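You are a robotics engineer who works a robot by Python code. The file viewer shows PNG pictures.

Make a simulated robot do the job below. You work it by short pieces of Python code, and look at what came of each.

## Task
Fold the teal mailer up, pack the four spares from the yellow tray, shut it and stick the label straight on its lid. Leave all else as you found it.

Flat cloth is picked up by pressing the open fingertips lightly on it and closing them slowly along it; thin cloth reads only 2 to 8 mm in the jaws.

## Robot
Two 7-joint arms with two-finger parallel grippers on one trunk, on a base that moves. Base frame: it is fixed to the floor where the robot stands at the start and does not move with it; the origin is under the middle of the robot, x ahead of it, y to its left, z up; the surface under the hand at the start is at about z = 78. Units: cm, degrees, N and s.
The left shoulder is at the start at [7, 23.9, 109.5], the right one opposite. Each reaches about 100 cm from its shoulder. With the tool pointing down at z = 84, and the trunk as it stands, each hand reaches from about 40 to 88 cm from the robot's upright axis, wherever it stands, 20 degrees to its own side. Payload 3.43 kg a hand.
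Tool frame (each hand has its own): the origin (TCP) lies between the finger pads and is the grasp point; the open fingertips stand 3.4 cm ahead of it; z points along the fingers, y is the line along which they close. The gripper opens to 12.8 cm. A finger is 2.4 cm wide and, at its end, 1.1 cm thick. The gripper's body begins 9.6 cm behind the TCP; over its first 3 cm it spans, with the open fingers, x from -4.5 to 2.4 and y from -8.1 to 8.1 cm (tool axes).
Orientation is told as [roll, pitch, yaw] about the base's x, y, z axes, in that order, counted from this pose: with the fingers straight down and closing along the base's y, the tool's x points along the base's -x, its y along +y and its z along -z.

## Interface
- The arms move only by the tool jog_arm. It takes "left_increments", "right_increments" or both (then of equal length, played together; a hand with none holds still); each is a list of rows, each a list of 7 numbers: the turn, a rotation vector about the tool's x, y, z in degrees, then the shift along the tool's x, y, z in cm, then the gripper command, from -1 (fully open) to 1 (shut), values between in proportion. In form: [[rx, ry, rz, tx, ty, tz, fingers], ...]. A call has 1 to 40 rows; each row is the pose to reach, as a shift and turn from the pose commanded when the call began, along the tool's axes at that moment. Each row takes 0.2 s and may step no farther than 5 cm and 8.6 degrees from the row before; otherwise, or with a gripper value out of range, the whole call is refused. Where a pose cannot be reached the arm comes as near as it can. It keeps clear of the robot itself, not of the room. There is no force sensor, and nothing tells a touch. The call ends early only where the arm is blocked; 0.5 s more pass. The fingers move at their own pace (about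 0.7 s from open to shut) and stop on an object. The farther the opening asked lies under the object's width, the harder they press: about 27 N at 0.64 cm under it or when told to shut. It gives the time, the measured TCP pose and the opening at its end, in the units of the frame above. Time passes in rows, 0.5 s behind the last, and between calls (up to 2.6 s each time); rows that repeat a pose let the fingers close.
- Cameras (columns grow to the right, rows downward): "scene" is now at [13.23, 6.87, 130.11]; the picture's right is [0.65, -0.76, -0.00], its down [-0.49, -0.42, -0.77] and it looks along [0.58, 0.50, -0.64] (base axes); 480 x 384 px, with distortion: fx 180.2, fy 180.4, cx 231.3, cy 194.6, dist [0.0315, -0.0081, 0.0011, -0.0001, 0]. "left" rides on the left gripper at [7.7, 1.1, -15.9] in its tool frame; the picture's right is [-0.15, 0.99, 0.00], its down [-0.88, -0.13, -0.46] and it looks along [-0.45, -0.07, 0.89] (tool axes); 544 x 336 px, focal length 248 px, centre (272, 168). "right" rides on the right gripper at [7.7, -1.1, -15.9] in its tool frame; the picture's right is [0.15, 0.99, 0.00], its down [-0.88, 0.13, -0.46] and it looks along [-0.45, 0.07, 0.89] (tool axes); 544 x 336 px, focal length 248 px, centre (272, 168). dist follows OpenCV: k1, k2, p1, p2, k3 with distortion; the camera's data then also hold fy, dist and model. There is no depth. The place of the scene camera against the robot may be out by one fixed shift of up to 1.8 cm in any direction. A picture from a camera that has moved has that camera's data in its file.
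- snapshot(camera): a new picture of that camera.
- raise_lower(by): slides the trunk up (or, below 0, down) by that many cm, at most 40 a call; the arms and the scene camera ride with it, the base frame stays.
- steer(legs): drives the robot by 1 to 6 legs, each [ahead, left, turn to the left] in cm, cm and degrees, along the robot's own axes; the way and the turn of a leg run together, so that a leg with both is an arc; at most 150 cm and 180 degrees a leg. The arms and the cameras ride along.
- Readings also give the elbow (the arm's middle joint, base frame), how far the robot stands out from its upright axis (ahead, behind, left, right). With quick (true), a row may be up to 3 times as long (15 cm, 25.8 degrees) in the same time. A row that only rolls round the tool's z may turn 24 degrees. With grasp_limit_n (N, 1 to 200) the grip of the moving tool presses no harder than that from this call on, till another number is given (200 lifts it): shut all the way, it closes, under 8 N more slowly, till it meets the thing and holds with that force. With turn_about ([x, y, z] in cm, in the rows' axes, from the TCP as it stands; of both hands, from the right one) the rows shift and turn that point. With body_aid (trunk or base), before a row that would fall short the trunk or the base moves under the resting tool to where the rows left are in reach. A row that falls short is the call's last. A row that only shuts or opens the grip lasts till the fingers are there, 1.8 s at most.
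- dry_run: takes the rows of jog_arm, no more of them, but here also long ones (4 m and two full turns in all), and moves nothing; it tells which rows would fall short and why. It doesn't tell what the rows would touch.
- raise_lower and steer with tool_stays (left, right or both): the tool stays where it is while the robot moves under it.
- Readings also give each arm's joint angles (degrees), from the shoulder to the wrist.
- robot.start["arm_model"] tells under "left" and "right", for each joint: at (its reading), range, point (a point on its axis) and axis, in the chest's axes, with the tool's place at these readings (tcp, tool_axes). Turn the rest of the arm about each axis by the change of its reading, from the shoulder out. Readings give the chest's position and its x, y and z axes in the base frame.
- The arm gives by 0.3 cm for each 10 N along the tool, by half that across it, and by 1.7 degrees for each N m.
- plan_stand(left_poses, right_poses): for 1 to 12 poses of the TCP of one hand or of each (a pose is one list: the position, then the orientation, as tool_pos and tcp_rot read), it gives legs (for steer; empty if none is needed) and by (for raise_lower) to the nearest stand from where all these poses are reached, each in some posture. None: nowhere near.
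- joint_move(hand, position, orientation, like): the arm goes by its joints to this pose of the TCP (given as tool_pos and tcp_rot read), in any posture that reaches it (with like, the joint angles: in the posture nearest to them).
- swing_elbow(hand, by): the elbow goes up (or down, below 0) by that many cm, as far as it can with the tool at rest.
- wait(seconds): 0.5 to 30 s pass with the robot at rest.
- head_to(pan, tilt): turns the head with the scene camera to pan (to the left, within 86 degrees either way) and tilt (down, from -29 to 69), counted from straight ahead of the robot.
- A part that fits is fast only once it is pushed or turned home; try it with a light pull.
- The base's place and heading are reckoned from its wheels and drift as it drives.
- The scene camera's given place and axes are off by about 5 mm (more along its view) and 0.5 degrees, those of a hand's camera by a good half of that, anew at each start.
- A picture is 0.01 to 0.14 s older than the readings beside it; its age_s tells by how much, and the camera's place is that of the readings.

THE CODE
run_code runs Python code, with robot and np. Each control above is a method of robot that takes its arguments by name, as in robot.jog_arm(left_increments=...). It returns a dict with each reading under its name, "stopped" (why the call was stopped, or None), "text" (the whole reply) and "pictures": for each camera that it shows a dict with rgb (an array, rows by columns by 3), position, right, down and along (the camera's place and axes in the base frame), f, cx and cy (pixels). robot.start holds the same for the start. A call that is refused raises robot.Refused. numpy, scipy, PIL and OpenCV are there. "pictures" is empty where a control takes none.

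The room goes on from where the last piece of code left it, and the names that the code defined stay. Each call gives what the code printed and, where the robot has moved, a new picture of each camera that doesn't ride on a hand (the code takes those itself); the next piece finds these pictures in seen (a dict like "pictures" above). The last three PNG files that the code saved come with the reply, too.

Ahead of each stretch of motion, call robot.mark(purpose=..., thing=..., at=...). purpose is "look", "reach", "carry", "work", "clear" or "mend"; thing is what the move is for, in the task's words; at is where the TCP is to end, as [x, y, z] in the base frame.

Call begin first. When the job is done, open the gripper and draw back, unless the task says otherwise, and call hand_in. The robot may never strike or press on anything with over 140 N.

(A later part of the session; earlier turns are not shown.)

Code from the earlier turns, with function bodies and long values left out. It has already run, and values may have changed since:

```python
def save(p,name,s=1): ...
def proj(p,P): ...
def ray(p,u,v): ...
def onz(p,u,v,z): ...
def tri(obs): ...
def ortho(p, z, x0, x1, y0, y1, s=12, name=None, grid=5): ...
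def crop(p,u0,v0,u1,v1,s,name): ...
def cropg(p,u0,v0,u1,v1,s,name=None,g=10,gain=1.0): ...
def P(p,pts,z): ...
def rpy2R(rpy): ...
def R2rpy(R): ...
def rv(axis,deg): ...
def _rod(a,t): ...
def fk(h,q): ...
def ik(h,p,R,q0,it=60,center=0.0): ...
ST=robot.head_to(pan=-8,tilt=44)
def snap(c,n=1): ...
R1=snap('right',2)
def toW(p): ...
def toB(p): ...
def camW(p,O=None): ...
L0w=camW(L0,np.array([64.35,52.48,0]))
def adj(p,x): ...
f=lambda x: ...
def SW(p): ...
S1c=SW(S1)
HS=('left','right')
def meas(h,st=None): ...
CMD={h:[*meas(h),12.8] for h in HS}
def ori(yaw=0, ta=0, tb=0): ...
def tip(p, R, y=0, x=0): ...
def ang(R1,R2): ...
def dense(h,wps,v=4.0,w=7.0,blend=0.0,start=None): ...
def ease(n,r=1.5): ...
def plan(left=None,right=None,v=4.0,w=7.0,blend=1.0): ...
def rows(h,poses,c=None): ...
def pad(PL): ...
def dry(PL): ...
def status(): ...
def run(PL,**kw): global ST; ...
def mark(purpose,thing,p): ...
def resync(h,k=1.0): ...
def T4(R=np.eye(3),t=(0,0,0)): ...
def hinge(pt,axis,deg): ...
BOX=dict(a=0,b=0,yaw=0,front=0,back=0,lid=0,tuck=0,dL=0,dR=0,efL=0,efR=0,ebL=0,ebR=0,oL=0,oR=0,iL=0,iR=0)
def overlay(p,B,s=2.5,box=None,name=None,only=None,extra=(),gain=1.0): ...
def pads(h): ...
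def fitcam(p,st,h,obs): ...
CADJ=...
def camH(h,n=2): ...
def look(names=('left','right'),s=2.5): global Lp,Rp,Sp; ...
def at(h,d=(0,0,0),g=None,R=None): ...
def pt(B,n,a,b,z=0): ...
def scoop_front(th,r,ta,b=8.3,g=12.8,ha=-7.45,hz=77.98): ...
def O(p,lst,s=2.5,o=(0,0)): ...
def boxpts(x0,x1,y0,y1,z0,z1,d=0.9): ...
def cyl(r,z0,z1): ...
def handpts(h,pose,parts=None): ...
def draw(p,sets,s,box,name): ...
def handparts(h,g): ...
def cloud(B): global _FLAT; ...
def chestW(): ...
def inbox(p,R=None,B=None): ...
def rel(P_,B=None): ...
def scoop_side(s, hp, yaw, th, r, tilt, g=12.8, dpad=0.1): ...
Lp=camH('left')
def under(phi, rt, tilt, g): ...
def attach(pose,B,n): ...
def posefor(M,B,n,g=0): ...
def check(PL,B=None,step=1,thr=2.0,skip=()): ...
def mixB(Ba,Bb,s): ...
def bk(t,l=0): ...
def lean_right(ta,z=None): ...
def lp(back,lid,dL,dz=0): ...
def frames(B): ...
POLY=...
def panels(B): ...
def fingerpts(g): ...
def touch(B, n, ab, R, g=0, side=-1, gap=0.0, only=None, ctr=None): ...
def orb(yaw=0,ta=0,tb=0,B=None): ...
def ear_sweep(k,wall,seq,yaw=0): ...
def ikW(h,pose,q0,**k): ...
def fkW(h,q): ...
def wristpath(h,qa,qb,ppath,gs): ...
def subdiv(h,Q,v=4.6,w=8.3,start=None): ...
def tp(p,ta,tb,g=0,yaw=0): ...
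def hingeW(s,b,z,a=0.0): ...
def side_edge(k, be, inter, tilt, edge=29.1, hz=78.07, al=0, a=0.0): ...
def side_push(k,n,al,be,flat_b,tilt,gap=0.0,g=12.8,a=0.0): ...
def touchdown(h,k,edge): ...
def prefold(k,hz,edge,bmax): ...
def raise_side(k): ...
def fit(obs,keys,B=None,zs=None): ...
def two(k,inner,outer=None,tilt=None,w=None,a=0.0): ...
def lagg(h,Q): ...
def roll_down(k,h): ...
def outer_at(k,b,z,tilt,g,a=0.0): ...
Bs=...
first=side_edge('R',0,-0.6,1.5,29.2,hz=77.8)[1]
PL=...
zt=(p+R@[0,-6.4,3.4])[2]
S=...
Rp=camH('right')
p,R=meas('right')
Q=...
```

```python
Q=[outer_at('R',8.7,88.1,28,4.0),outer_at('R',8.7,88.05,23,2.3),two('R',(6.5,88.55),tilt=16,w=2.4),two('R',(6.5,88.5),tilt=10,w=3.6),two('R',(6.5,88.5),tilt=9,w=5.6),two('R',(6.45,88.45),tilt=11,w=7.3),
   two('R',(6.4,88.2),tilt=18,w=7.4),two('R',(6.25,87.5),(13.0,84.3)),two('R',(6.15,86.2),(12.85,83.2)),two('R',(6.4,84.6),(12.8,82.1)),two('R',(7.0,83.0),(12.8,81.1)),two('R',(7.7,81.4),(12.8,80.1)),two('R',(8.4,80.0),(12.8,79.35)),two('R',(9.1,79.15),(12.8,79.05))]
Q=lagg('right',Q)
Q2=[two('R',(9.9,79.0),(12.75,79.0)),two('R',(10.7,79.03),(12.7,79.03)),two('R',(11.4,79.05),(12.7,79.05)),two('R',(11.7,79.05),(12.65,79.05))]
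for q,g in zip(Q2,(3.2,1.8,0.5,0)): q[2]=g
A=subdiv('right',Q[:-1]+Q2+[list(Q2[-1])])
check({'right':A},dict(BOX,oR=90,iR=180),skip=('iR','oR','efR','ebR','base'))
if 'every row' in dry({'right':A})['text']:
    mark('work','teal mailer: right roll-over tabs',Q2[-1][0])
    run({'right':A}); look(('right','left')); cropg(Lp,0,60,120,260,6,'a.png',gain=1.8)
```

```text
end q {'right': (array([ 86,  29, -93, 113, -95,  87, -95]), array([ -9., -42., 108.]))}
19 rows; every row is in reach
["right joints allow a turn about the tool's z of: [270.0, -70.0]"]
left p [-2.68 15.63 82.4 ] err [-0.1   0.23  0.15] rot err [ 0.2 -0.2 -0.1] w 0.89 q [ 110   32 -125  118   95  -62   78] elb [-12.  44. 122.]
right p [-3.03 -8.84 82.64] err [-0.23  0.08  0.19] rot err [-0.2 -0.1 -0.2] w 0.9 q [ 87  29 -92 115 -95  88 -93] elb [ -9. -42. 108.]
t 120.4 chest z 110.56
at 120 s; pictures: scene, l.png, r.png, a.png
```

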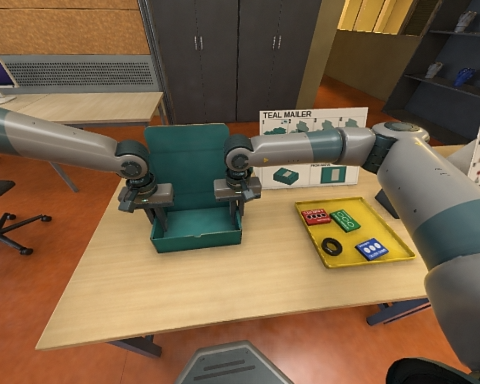

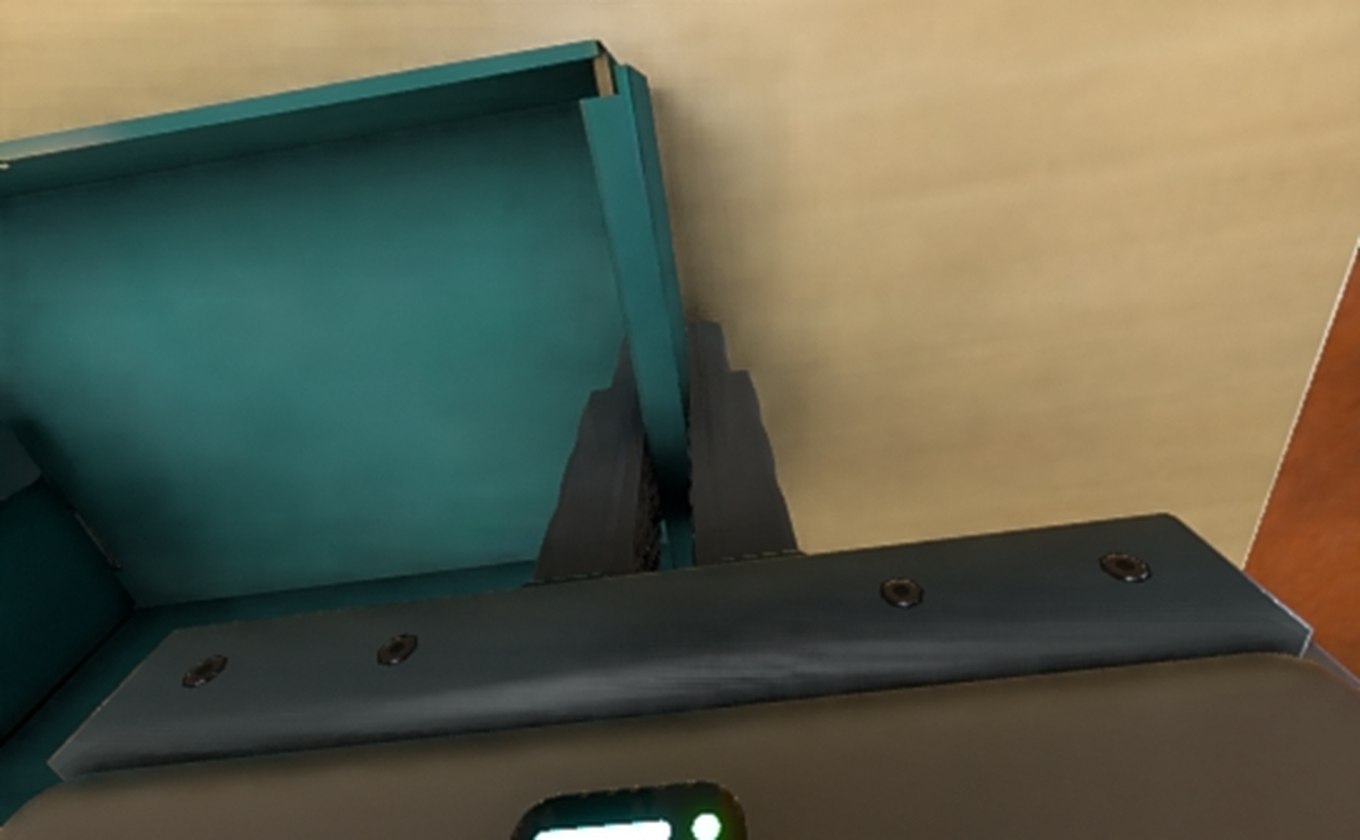

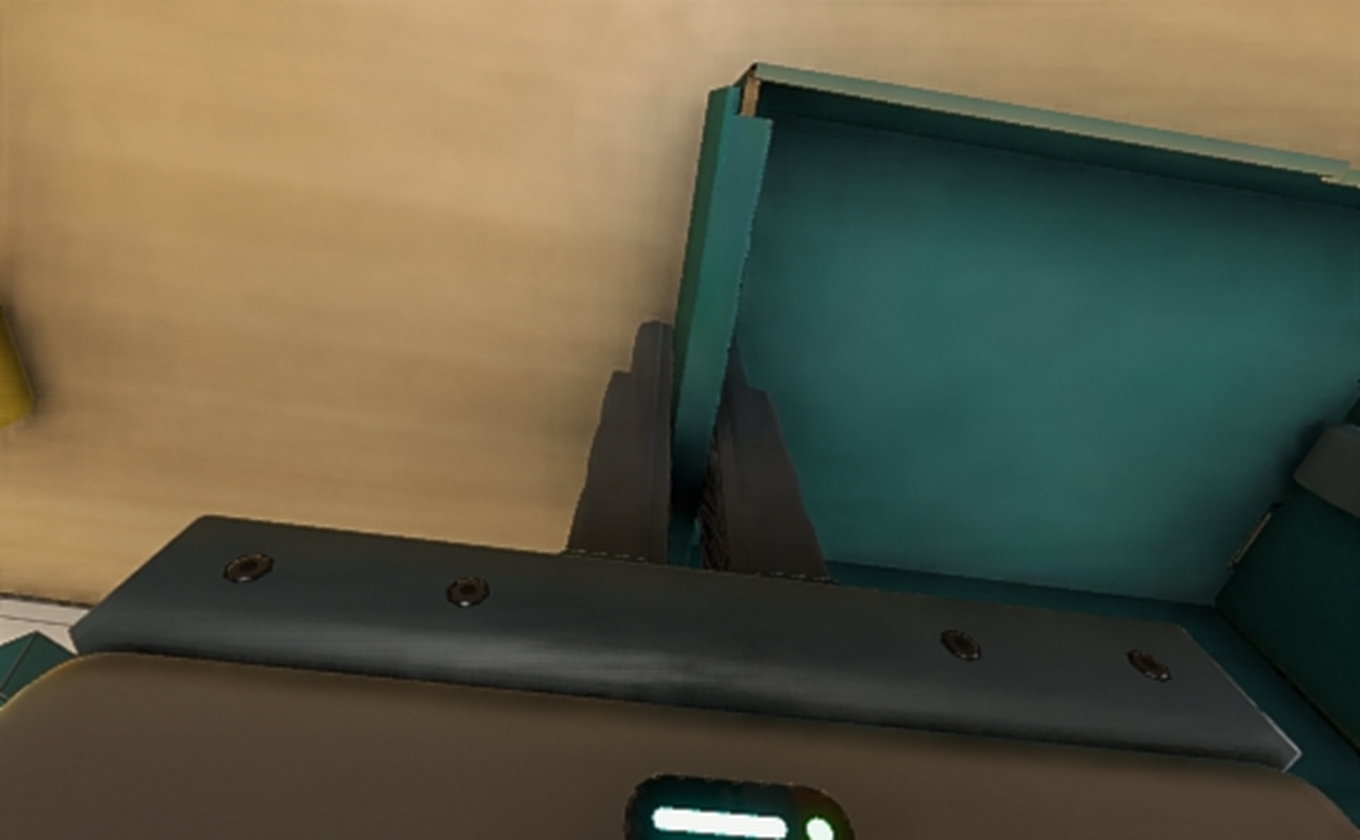

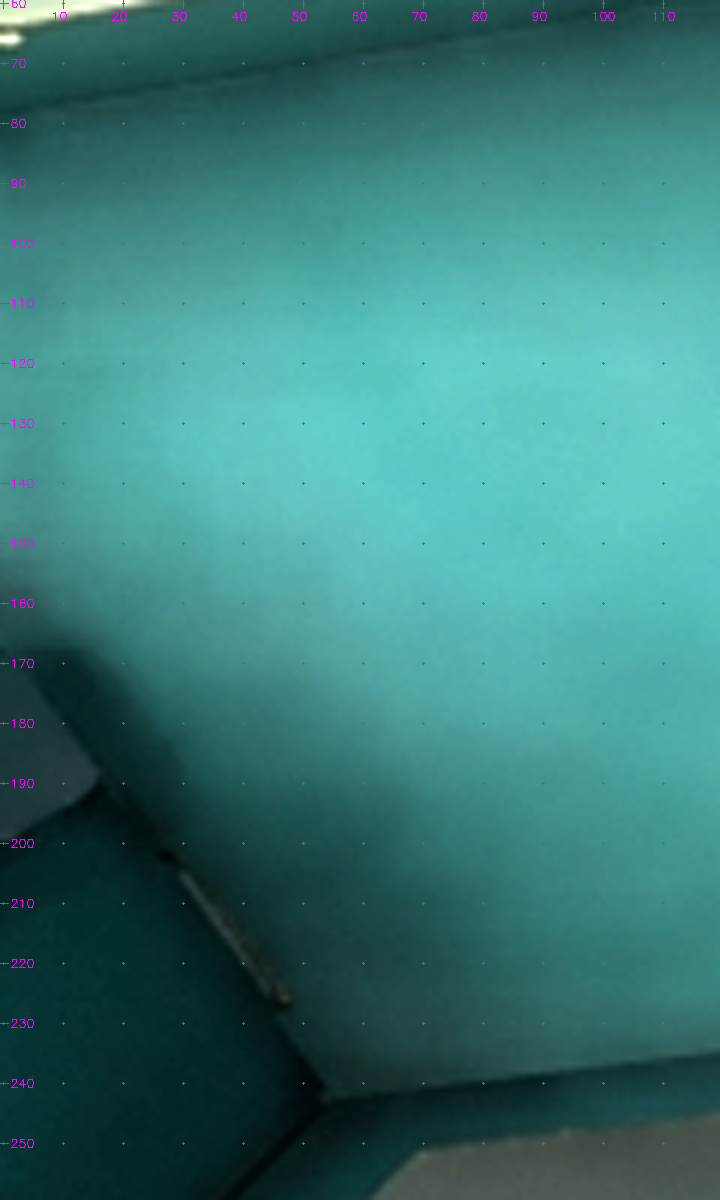

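```python
R1w=camW(R1); R1w['cx']+=CADJ['right'][0]; R1w['cy']+=CADJ['right'][1]
L0c=dict(L0w); L0c['cx']+=CADJ['left'][0]; L0c['cy']+=CADJ['left'][1]
cropg(R1w,205,60,400,235,6,'a.png'); cropg(S1c,290,175,450,272,8,'b.png'); cropg(L0c,0,150,110,290,7,'c.png')
```

```text
at 120 s; pictures: a.png, b.png, c.png
```

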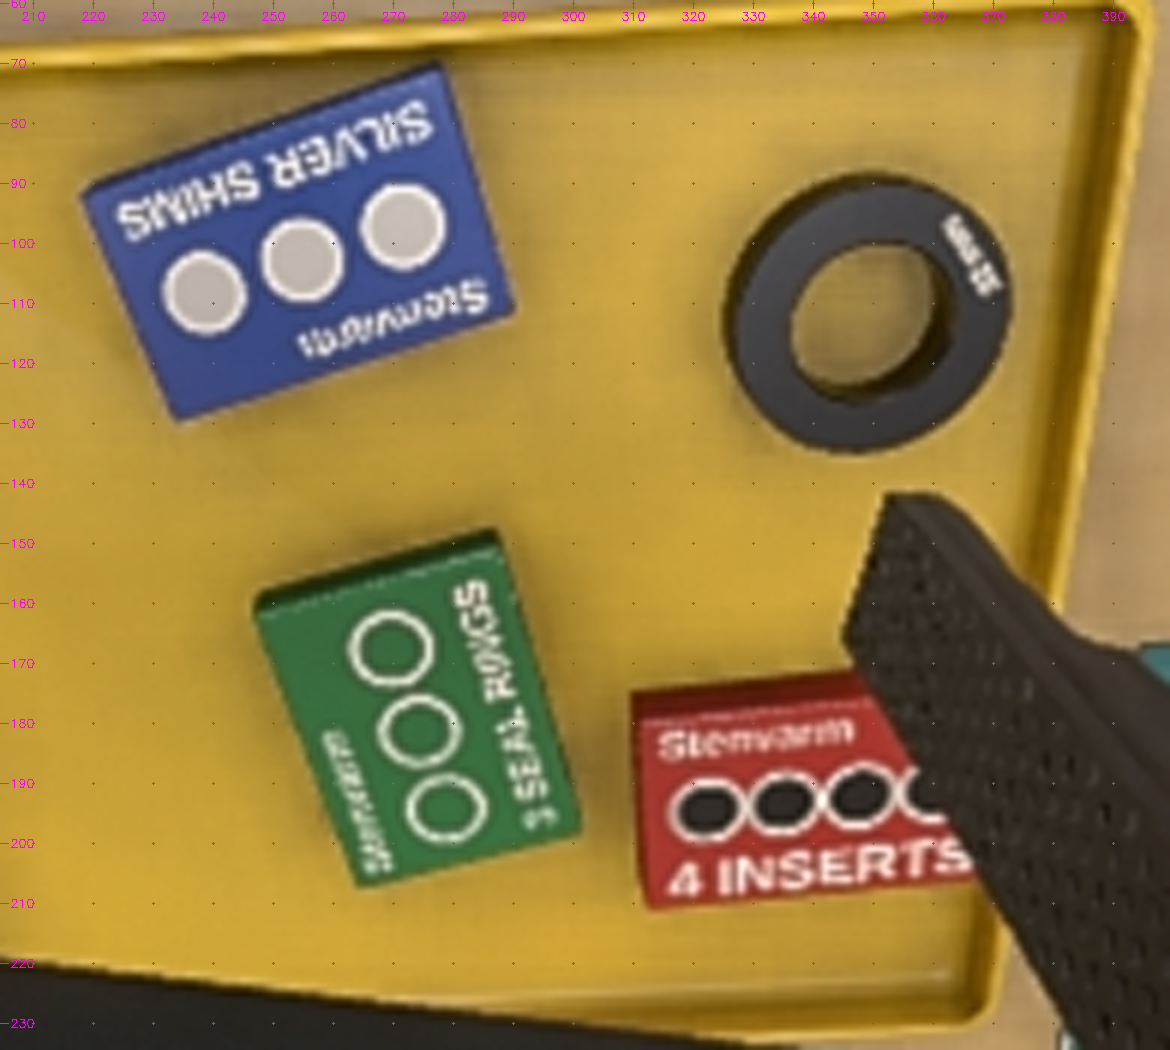

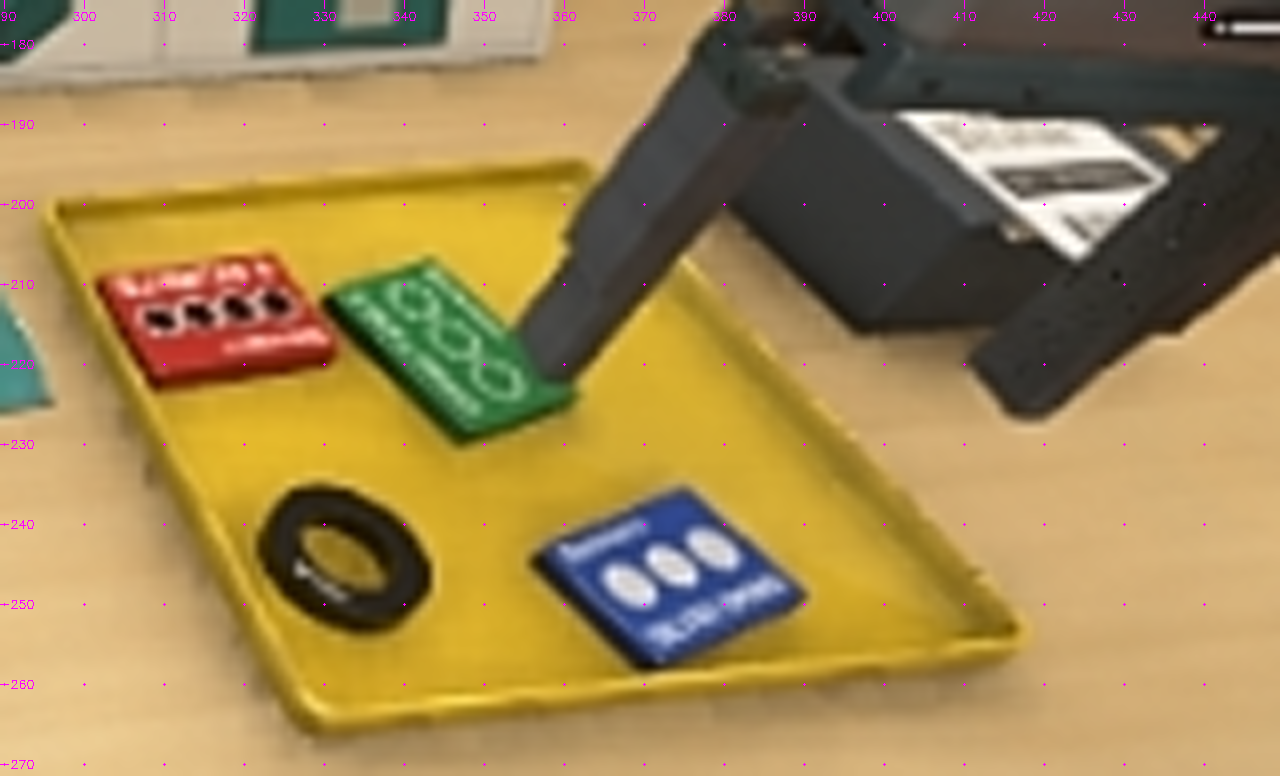

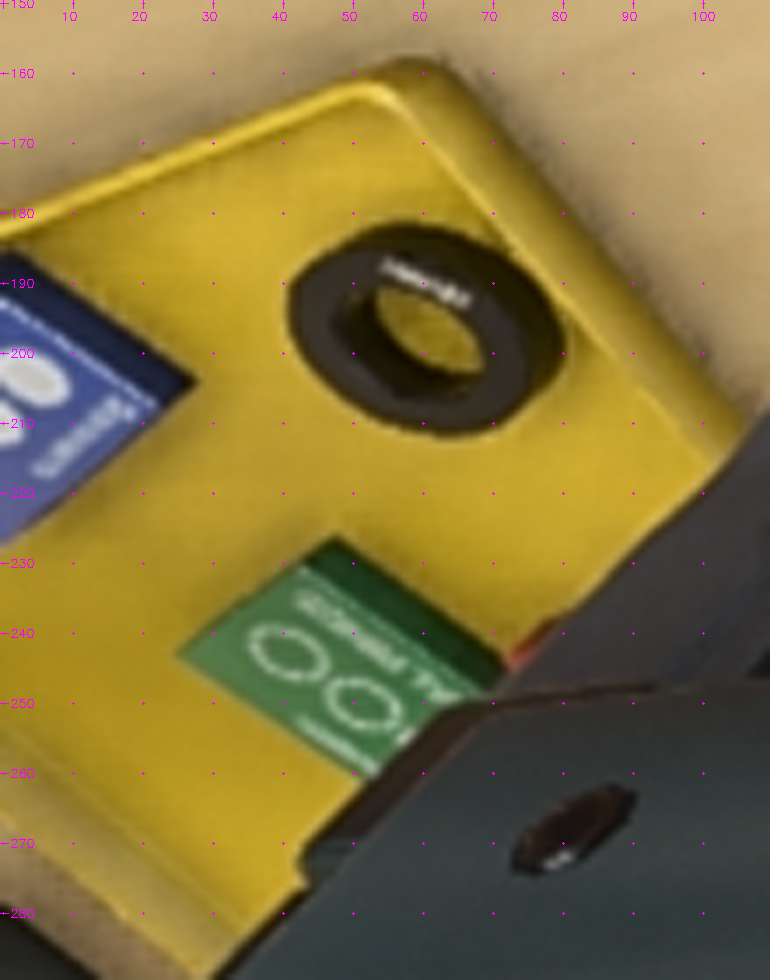

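```python
print('blue corner',tri([(R1w,290.3,111.5),(L0c,22.5,207.8)]))
print('blue bottom',onz(L0c,27.7,203.8,78.3))
print('green',tri([(R1w,287.7,150.5),(L0c,42,230.5)]),tri([(R1w,246.6,161.7),(L0c,24.5,243)]))
print('green bottom',tri([(R1w,287.3,147.5),(L0c,47.3,226)]))
print('ring',tri([(R1w,349.7,112.8),(L0c,57.5,199)]))
print('tray rim',tri([(R1w,393.5,62.5),(L0c,54.5,163)]))
def rect(p,uv,z):
    Pq=np.array([onz(p,u,v,z)[:2] for u,v in uv]); c=Pq.mean(0); e1=(Pq[1]-Pq[0]+Pq[2]-Pq[3])/2; e2=(Pq[3]-Pq[0]+Pq[2]-Pq[1])/2
    print('c',c,'e1 %.2f @%.1f'%(np.linalg.norm(e1),np.degrees(np.arctan2(e1[1],e1[0]))),'e2 %.2f @%.1f'%(np.linalg.norm(e2),np.degrees(np.arctan2(e2[1],e2[0])))); return Pq
rect(R1w,[(218,92),(278.3,70.7),(290.3,111.5),(234,130)],79.8)
rect(R1w,[(246.6,161.7),(287.7,150.5),(301.5,198.3),(264,207.3)],79.8)
print([onz(R1w,u,v,80.0) for u,v in ((310.5,179),(312.3,211.2),(366,207),(349,175.7))], onz(R1w,309.7,174.8,78.4))
print([onz(S1c,u,v,80.0) for u,v in ((302.5,209),(323,206.5),(332,218),(309.5,221.5))])
print([onz(R1w,u,v,79.6) for u,v in ((349.7,112.8),(326.7,113),(373,111))])
```

```text
blue corner (array([-16.49, -43.67,  80.24]), [array([0. , 0.8]), array([-0.3, -0.5])])
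blue bottom [-16.25 -44.88  78.3 ]
green (array([-11.4 , -44.18,  80.29]), [array([0.1, 1.4]), array([-0.3, -0.9])]) (array([-10.15, -49.64,  80.22]), [array([0.1, 1.2]), array([-0.3, -0.8])])
green bottom (array([-11.37, -44.17,  79.11]), [array([0., 1.]), array([-0.3, -0.6])])
ring (array([-15.83, -36.6 ,  80.28]), [array([-0. ,  1.1]), array([-0.4, -0.7])])
tray rim (array([-21.24, -32.23,  80.22]), [array([ 0. , -0.2]), array([0.1, 0.1])])
c [-17.91 -47.8 ] e1 7.36 @104.6 e2 4.87 @14.3
c [ -6.95 -46.08] e1 5.66 @102.6 e2 7.80 @12.5
[array([ -6.99, -41.22,  80.  ]), array([ -1.49, -40.94,  80.  ]), array([ -1.71, -33.12,  80.  ]), array([ -7.15, -35.98,  80.  ])] [ -6.76 -41.11  78.4 ]
[array([ -2.29, -33.19,  80.  ]), array([ -2.06, -40.93,  80.  ]), array([ -7.35, -41.33,  80.  ]), array([ -7.82, -33.19,  80.  ])]
[array([-15.77, -36.41,  79.6 ]), array([-15.94, -39.21,  79.6 ]), array([-15.8, -33.6,  79.6])]
at 120 s; pictures: none, as the robot has not moved
```

```python
BOX.update(oR=90,iR=180,efR=90,ebR=90,b=3.35)
mark('clear','teal mailer: side walls',CMD['right'][0]+[0,0,10])
PL={h:[at(h,(0,0,0.2),3.5),at(h,(0,0,0.6),4.5),at(h,(0,0,3),4.5),at(h,(0,0,6.5),4.5),at(h,(0,0,9),4.5),at(h,(0,0,10),4.5)] for h in HS}
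run(PL); look()
```

```text
["left joints allow a turn about the tool's z of: [250.0, -110.0]", "right joints allow a turn about the tool's z of: [270.0, -70.0]"]
left p [-2.73 15.51 92.06] err [-0.16  0.12 -0.19] rot err [ 0.2 -0.2 -0.1] w 4.46 q [ 119   34 -119  118  106  -69   74] elb [-15.  45. 127.]
right p [-2.91 -8.98 92.36] err [-0.11 -0.06 -0.09] rot err [-0.2  0.  -0.1] w 4.46 q [ 94  29 -87 115 -84  94 -93] elb [ -9. -42. 114.]
t 122.9 chest z 110.68
at 123 s; pictures: scene, l.png, r.png
```

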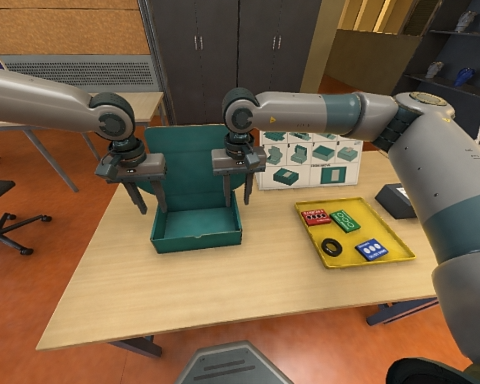

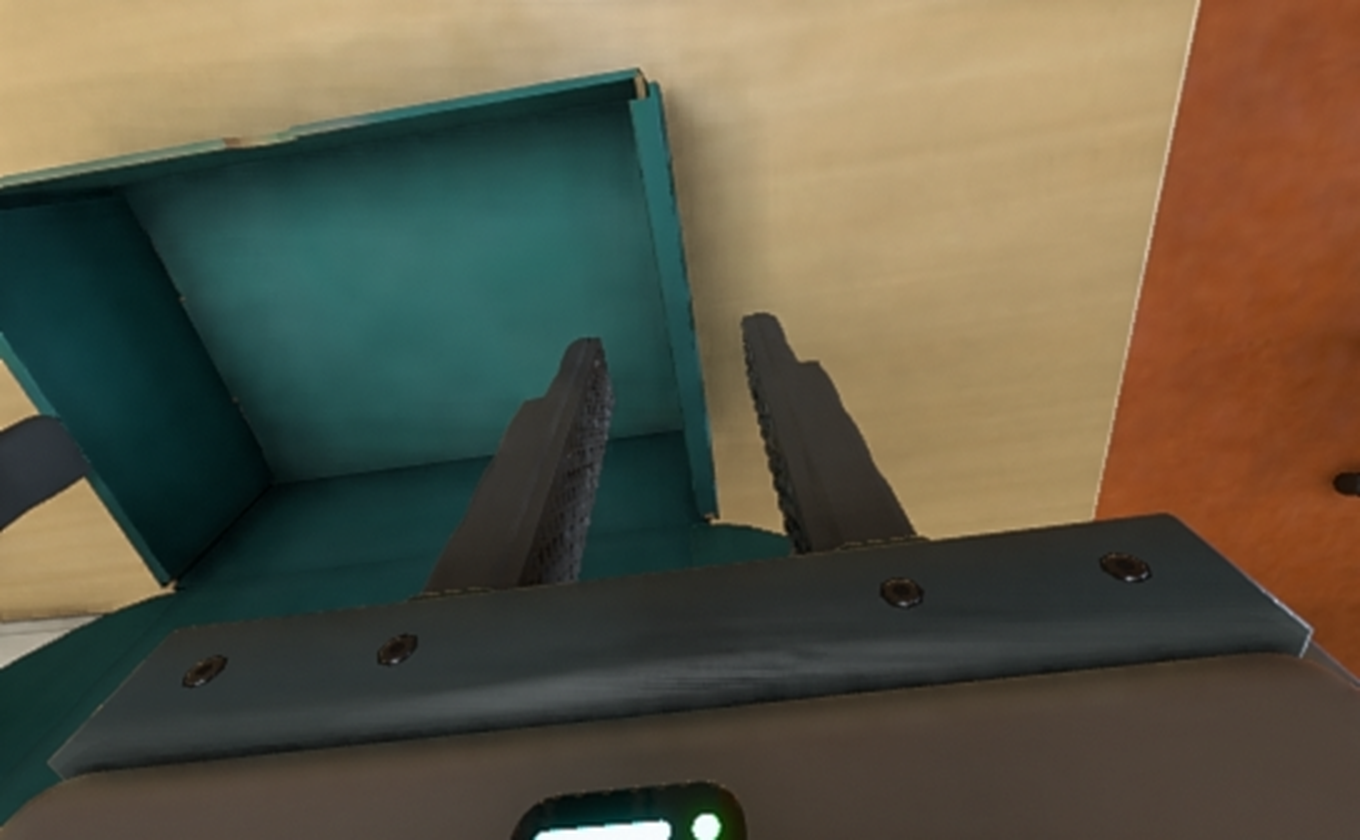

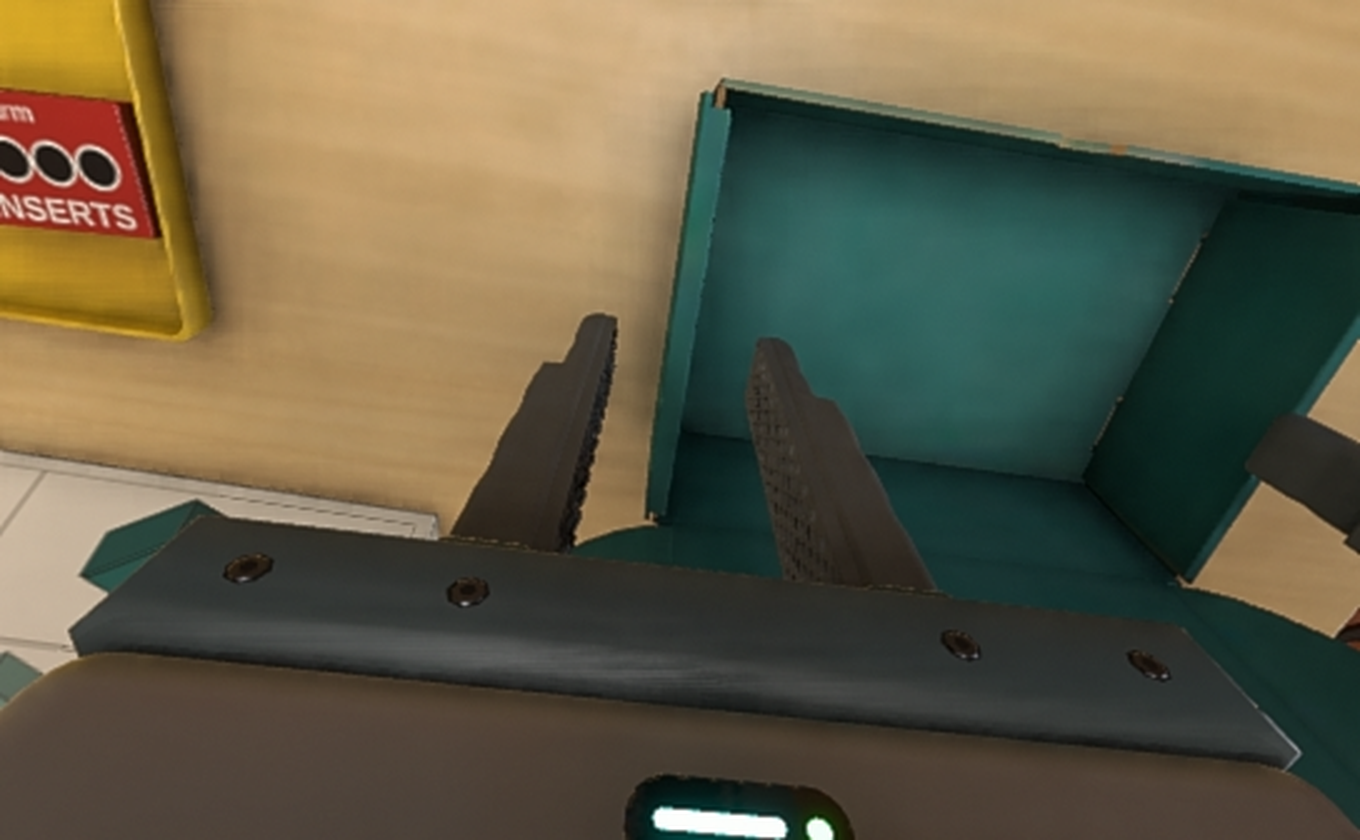

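```python
status()
Sp=SW(snap('scene','s.png'))
look(['left','right'])
import inspect
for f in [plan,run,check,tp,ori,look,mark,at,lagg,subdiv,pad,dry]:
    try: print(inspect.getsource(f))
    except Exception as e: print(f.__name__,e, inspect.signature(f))
```

```text
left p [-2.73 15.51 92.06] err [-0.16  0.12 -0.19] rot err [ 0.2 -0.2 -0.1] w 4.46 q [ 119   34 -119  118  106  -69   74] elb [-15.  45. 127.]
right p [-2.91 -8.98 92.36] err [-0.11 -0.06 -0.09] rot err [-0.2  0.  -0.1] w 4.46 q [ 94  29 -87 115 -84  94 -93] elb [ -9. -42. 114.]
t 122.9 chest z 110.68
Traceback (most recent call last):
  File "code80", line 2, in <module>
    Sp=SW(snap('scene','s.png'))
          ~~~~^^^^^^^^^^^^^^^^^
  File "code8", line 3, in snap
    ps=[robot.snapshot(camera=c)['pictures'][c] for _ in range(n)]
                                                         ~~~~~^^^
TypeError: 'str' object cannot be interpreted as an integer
at 123 s; pictures: none, as the robot has not moved
```

```python
Sp=SW(snap('scene',3))
from PIL import Image
Image.fromarray(Sp['rgb'].astype(np.uint8)).resize((1200,960),Image.LANCZOS).save('s.png')
look(['left','right'])
```

```text
at 123 s; pictures: s.png, l.png, r.png
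```

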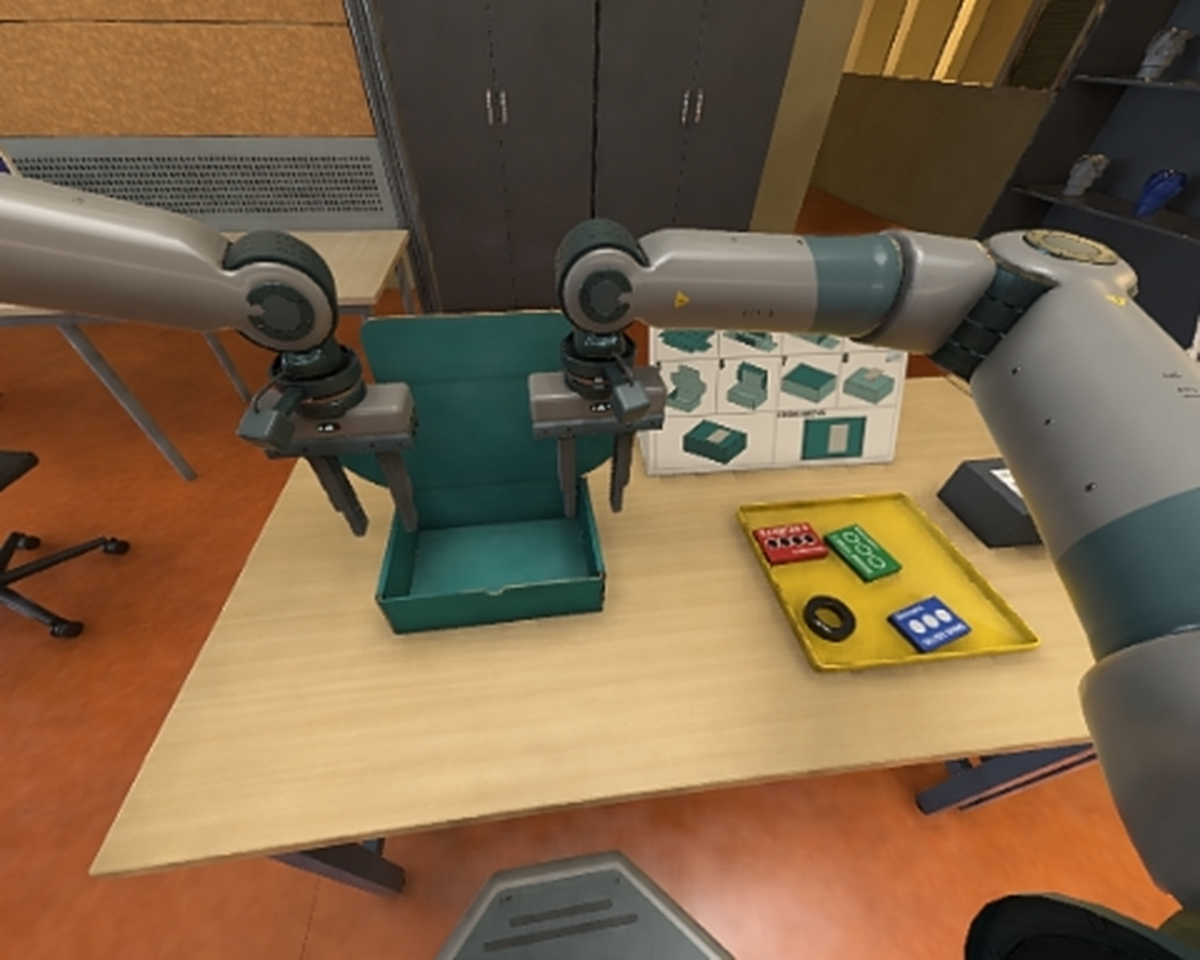

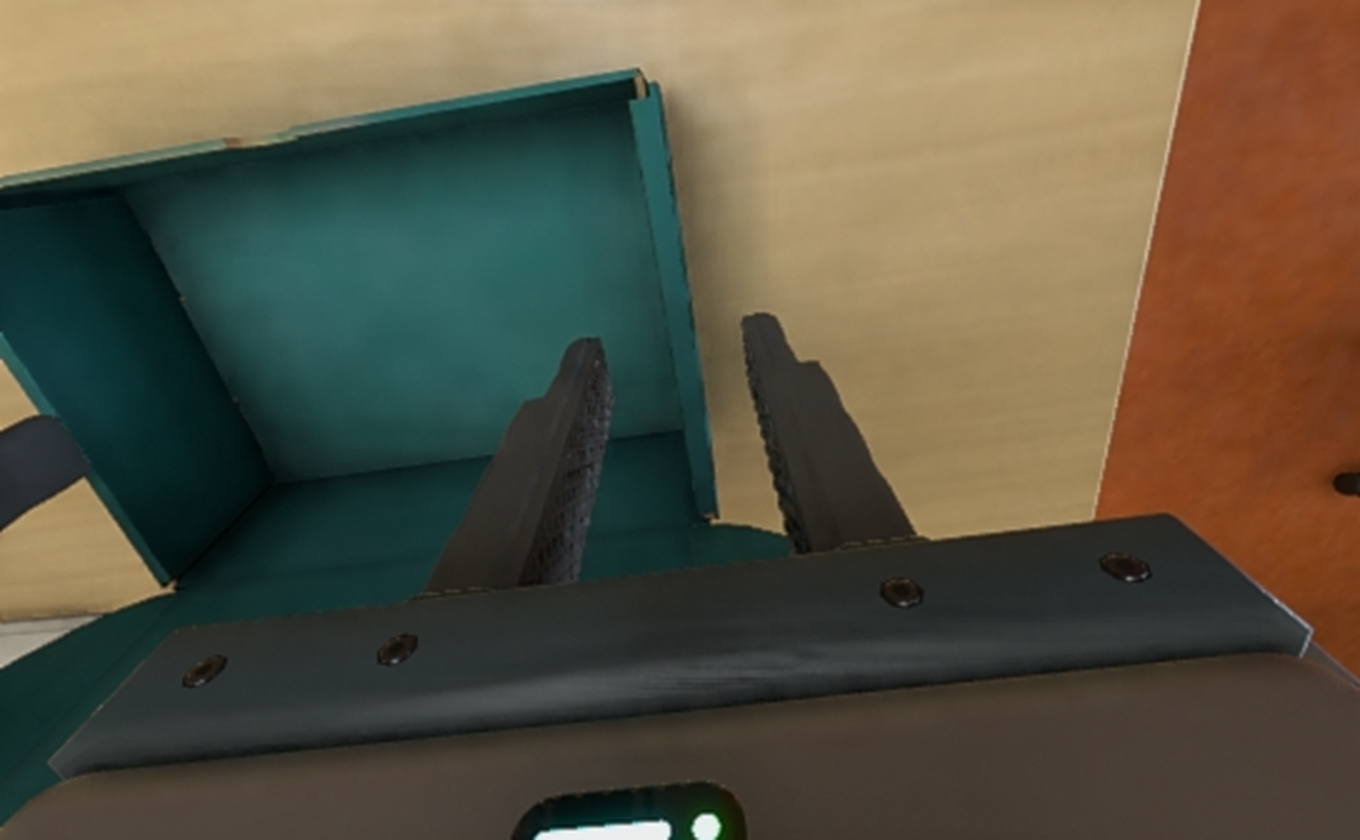

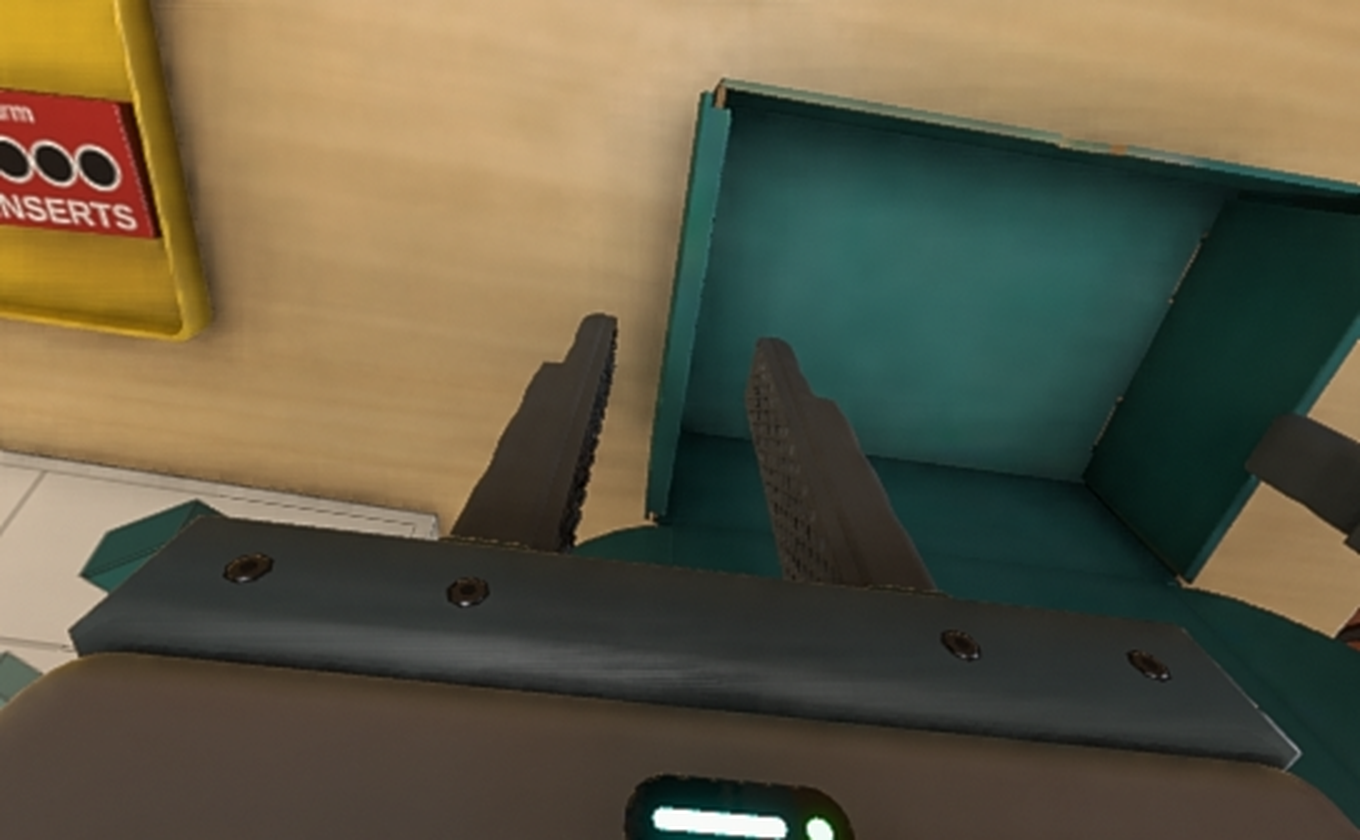

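```python
print(BOX)
overlay(Lp,BOX,2.5,None,'l.png'); overlay(Rp,BOX,2.5,None,'r.png'); overlay(Sp,BOX,5,(120,110,290,270),'s.png')
print(POLY)
```

```text
{'a': -2.8, 'b': 3.35, 'yaw': 0.0, 'front': 86, 'back': 87, 'lid': 0, 'tuck': 0, 'dL': 8, 'dR': 0, 'efL': 90, 'efR': 90, 'ebL': 90, 'ebR': 90, 'oL': 90, 'oR': 90, 'iL': 180, 'iR': 180}
{'base': [(-8.1, -12.45), (8.1, -12.45), (8.1, 12.45), (-8.1, 12.45)], 'front': [(-8.1, -12.2), (-16.15, -12.2), (-16.15, -1.18), (-15, 0), (-16.15, 1.18), (-16.15, 12.2), (-8.1, 12.2)], 'back': [(8.1, -12.2), (16.3, -12.2), (16.3, 12.2), (8.1, 12.2)], 'lid': [(16.3, -11.3), (32.3, -11.3), (32.3, 11.3), (16.3, 11.3)], 'tuck': [(32.3, -11.05), (37.8, -11.05), (39.1, -10.5), (39.6, -9.3), (39.6, 9.3), (39.1, 10.5), (37.8, 11.05), (32.3, 11.05)], 'slot1L': [(-5.95, 11.62), (-2.65, 11.62), (-2.65, 12.08), (-5.95, 12.08)], 'slot2L': [(5.95, 11.62), (2.65, 11.62), (2.65, 12.08), (5.95, 12.08)], 'ebL': [(8.45, 12.2), (8.45, 19.6), (8.8, 19.9), (14.35, 19.9), (15.6, 17.45), (15.95, 12.2)], 'efL': [(-8.45, 12.2), (-8.45, 19.6), (-8.8, 19.9), (-14.35, 19.9), (-15.6, 17.45), (-15.95, 12.2)], 'dL': [(16.5, 11.3), (17.0, 13.35), (18.2, 15.0), (20.3, 16.85), (23.1, 18.55), (29.05, 18.55), (31.7, 11.3)], 'oL': [(-8.25, 12.45), (-8.25, 20.65), (8.25, 20.65), (8.25, 12.45)], 'iL': [(-7.85, 21.2), (-7.5, 29.1), (-5.75, 29.1), (-5.75, 29.4), (-2.9, 29.4), (-2.9, 29.1), (2.9, 29.1), (2.9, 29.4), (5.75, 29.4), (5.75, 29.1), (7.5, 29.1), (7.85, 21.2)], 'slot1R': [(-5.95, -11.62), (-2.65, -11.62), (-2.65, -12.08), (-5.95, -12.08)], 'slot2R': [(5.95, -11.62), (2.65, -11.62), (2.65, -12.08), (5.95, -12.08)], 'ebR': [(8.45, -12.2), (8.45, -19.6), (8.8, -19.9), (14.35, -19.9), (15.6, -17.45), (15.95, -12.2)], 'efR': [(-8.45, -12.2), (-8.45, -19.6), (-8.8, -19.9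), (-14.35, -19.9), (-15.6, -17.45), (-15.95, -12.2)], 'dR': [(16.5, -11.3), (17.0, -13.35), (18.2, -15.0), (20.3, -16.85), (23.1, -18.55), (29.05, -18.55), (31.7, -11.3)], 'oR': [(-8.25, -12.45), (-8.25, -20.65), (8.25, -20.65), (8.25, -12.45)], 'iR': [(-7.85, -21.2), (-7.5, -29.1), (-5.75, -29.1), (-5.75, -29.4), (-2.9, -29.4), (-2.9, -29.1), (2.9, -29.1), (2.9, -29.4), (5.75, -29.4), (5.75, -29.1), (7.5, -29.1), (7.85, -21.2)]}
at 123 s; pictures: l.png, r.png, s.png
```

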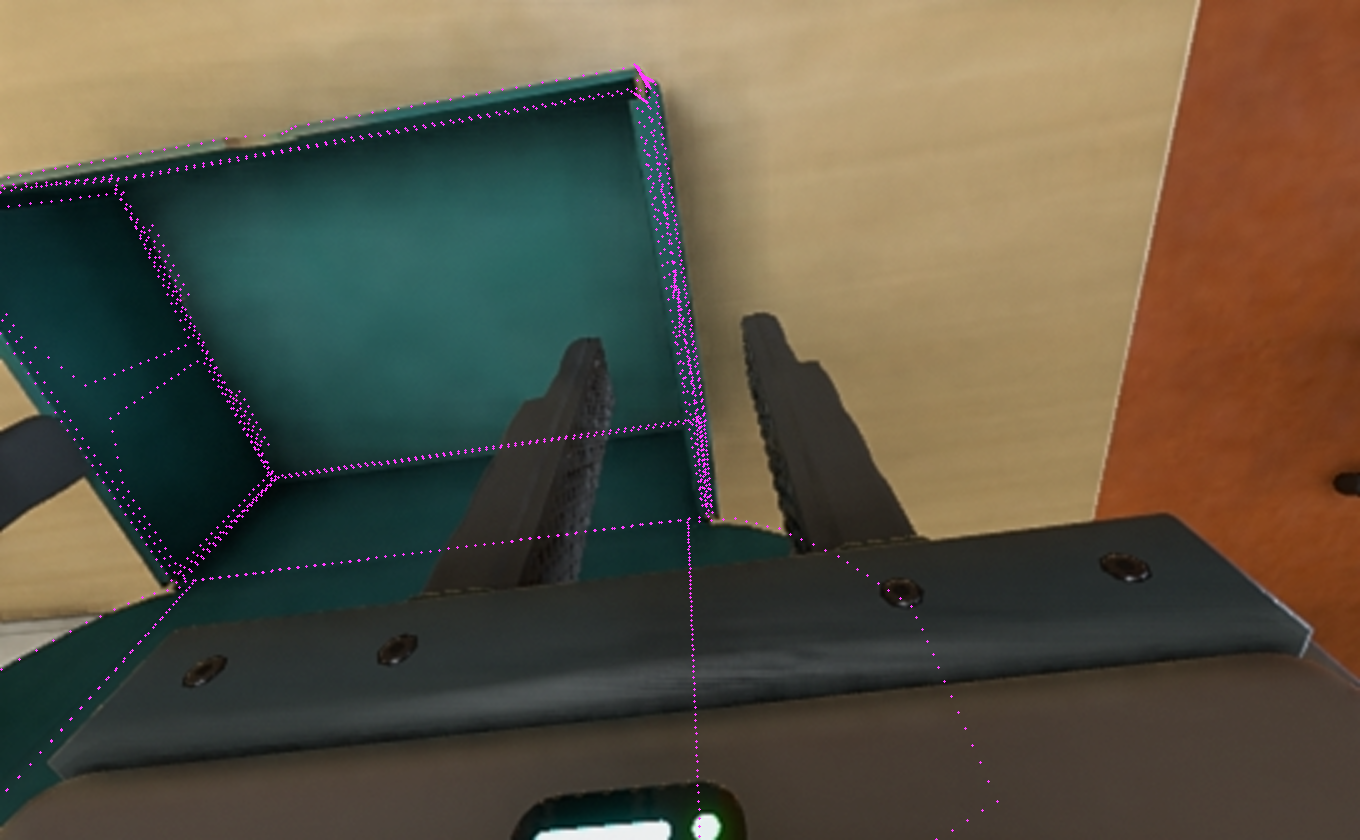

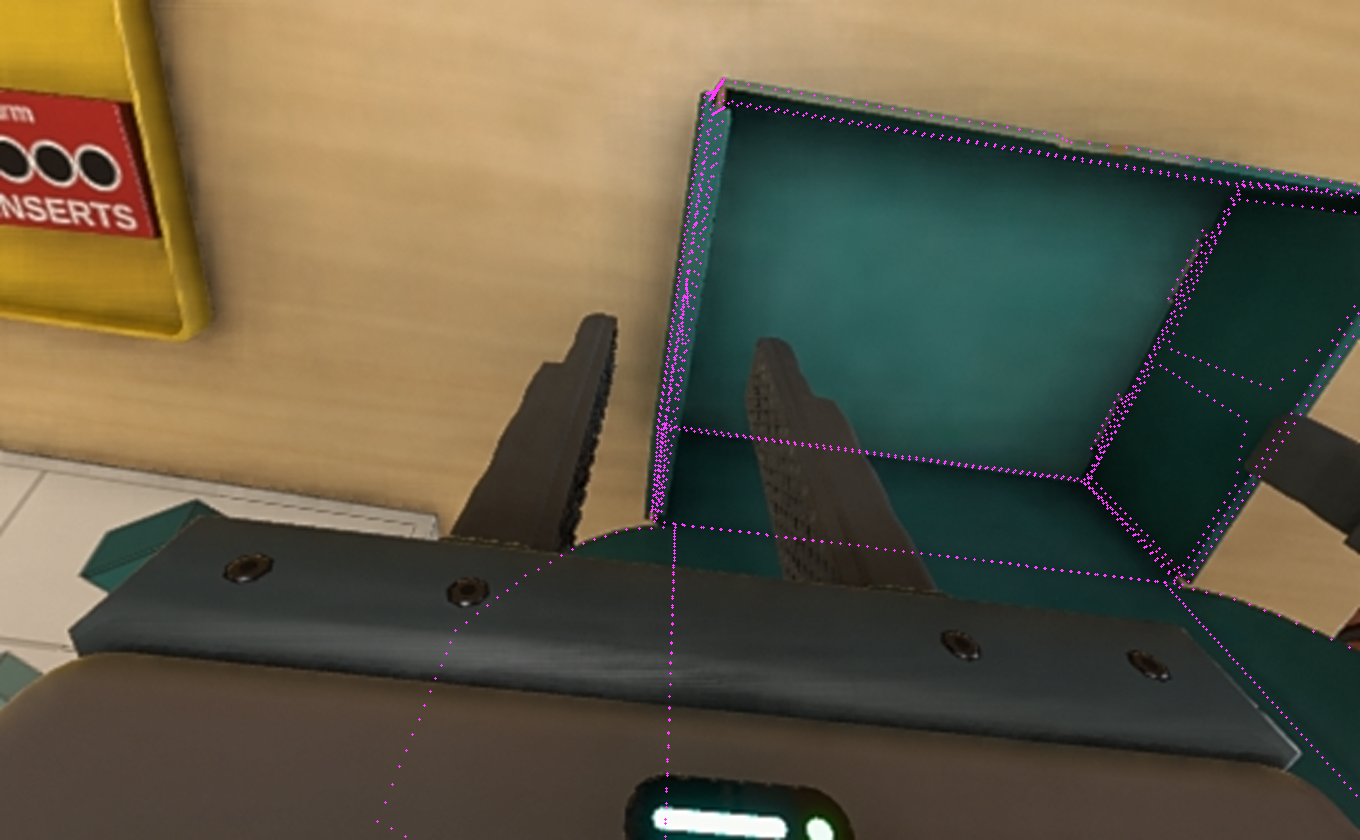

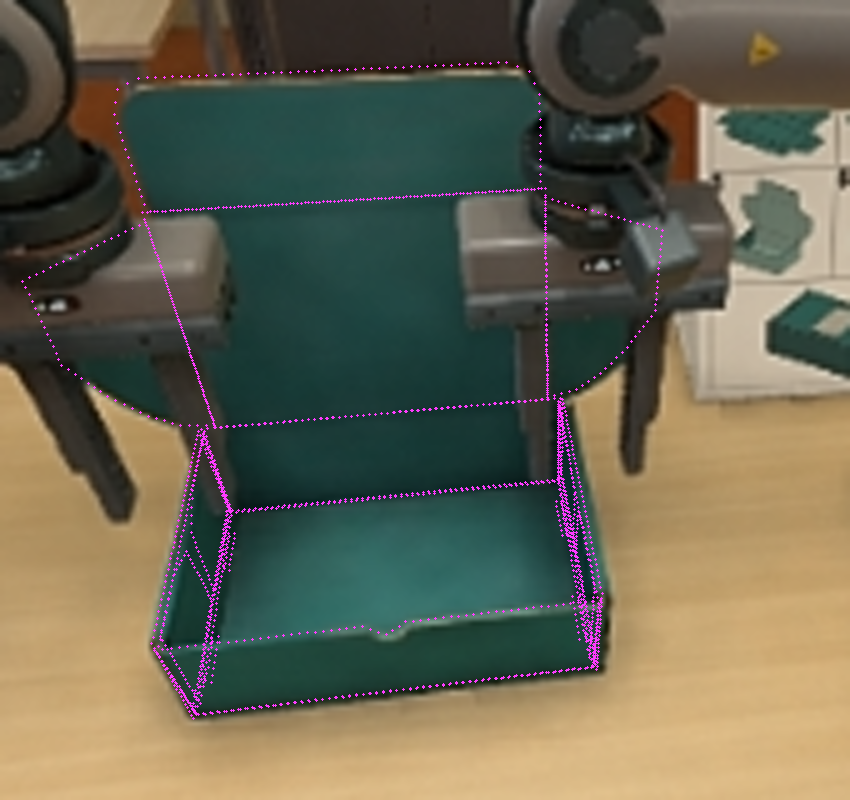

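```python
def flap_pose(B,side,ang,r=5.2,zt=31.7-3.9,g=0.0,flip=None,up=0):
    B2=dict(B); n='d'+side; B2[n]=ang
    s=1 if side=='L' else -1
    P=pt(B2,n,zt,s*(11.3+r),-0.1)
    ex=pt(B2,n,zt+1,s*(11.3+r),-0.1)-P   # up along the crease
    er=pt(B2,n,zt,s*(12.3+r),-0.1)-P     # radial
    z=-ex; x=er*(1 if side=='L' else -1)*(flip or 1); y=np.cross(z,x)
    R=np.column_stack([x,y,z])
    return [P-3.4*z+ex*up,R,g]
for side,h in (('L','left'),('R','right')):
    q=np.array(ST['joints'][h] if 'joints' in ST else None) if False else None
print([k for k in ST.keys()])
print(flap_pose(BOX,'L',0)); print(flap_pose(BOX,'R',0)); print(ori(-90))
print(robot.start['arm_model']['left'])
```

```text
['stopped', 'text', 'time_s', 'left_tool_pos', 'left_tcp_rot', 'left_width', 'left_joint angles', 'left_elbow', 'right_tool_pos', 'right_tcp_rot', 'right_width', 'right_joint angles', 'right_elbow', "left joints allow a turn about the tool's z of", "right joints allow a turn about the tool's z of", 'trunk travel left (down, up)', 'robot x, y, heading', 'stands out', 'chest position', 'chest axes', 'head pan, tilt', 'pictures']
[array([  6.52,  19.85, 101.28]), array([[ 0.  ,  1.  , -0.05],
       [ 1.  ,  0.  , -0.  ],
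       [ 0.  , -0.05, -1.  ]]), 0.0]
[array([  6.52, -13.15, 101.28]), array([[-0.  ,  1.  , -0.05],
       [ 1.  ,  0.  , -0.  ],
       [-0.  , -0.05, -1.  ]]), 0.0]
[[-0.  1.  0.]
 [ 1.  0.  0.]
 [ 0.  0. -1.]]
{'at': [73.89, 77.82, -48.38, 111.07, 96.32, -115.2, 33.42], 'range': [[-66.0, 170.0], [-23.0, 147.0], [-147.0, 147.0], [2.0, 144.0], [-164.0, 164.0], [-115.0, 115.0], [-172.0, 172.0]], 'point': [[6.59, 16.11, 0.09], [6.59, 23.72, 0.11], [9.2, 36.29, -0.61], [18.17, 65.08, -0.85], [27.93, 62.49, 4.12], [45.16, 51.06, 13.94], [45.19, 51.08, 8.44]], 'axis': [[0.0, -1.0, -0.002], [0.2739, -0.002, 0.9618], [-0.203, -0.9776, 0.0558], [0.4197, -0.1384, -0.8971], [-0.7525, 0.4996, -0.4291], [-0.5506, -0.8347, -0.0062], [-0.0065, -0.0032, 1.0]], 'slides': [False, False, False, False, False, False, False], 'tcp': [45.31, 51.13, -9.66], 'tool_axes': [[-1.0, -0.0001, -0.0065], [-0.0001, 1.0, 0.0032], [0.0065, 0.0032, -1.0]], '_p': array([[ 6.59, 16.11,  0.09],
       [ 6.59, 23.72,  0.11],
       [ 9.2 , 36.29, -0.61],
       [18.17, 65.08, -0.85],
       [27.93, 62.49,  4.12],
       [45.16, 51.06, 13.94],
       [45.19, 51.08,  8.44]]), '_a': array([[ 0.  , -1.  , -0.  ],
       [ 0.27, -0.  ,  0.96],
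       [-0.2 , -0.98,  0.06],
       [ 0.42, -0.14, -0.9 ],
       [-0.75,  0.5 , -0.43],
       [-0.55, -0.83, -0.01],
       [-0.01, -0.  ,  1.  ]]), '_R': array([[-1.  , -0.  ,  0.01],
       [-0.  ,  1.  ,  0.  ],
       [-0.01,  0.  , -1.  ]]), '_rng': array([[ -66.,  170.],
       [ -23.,  147.],
       [-147.,  147.],
       [   2.,  144.],
       [-164.,  164.],
       [-115.,  115.],
       [-172.,  172.]])}
at 123 s; pictures: none, as the robot has not moved
```

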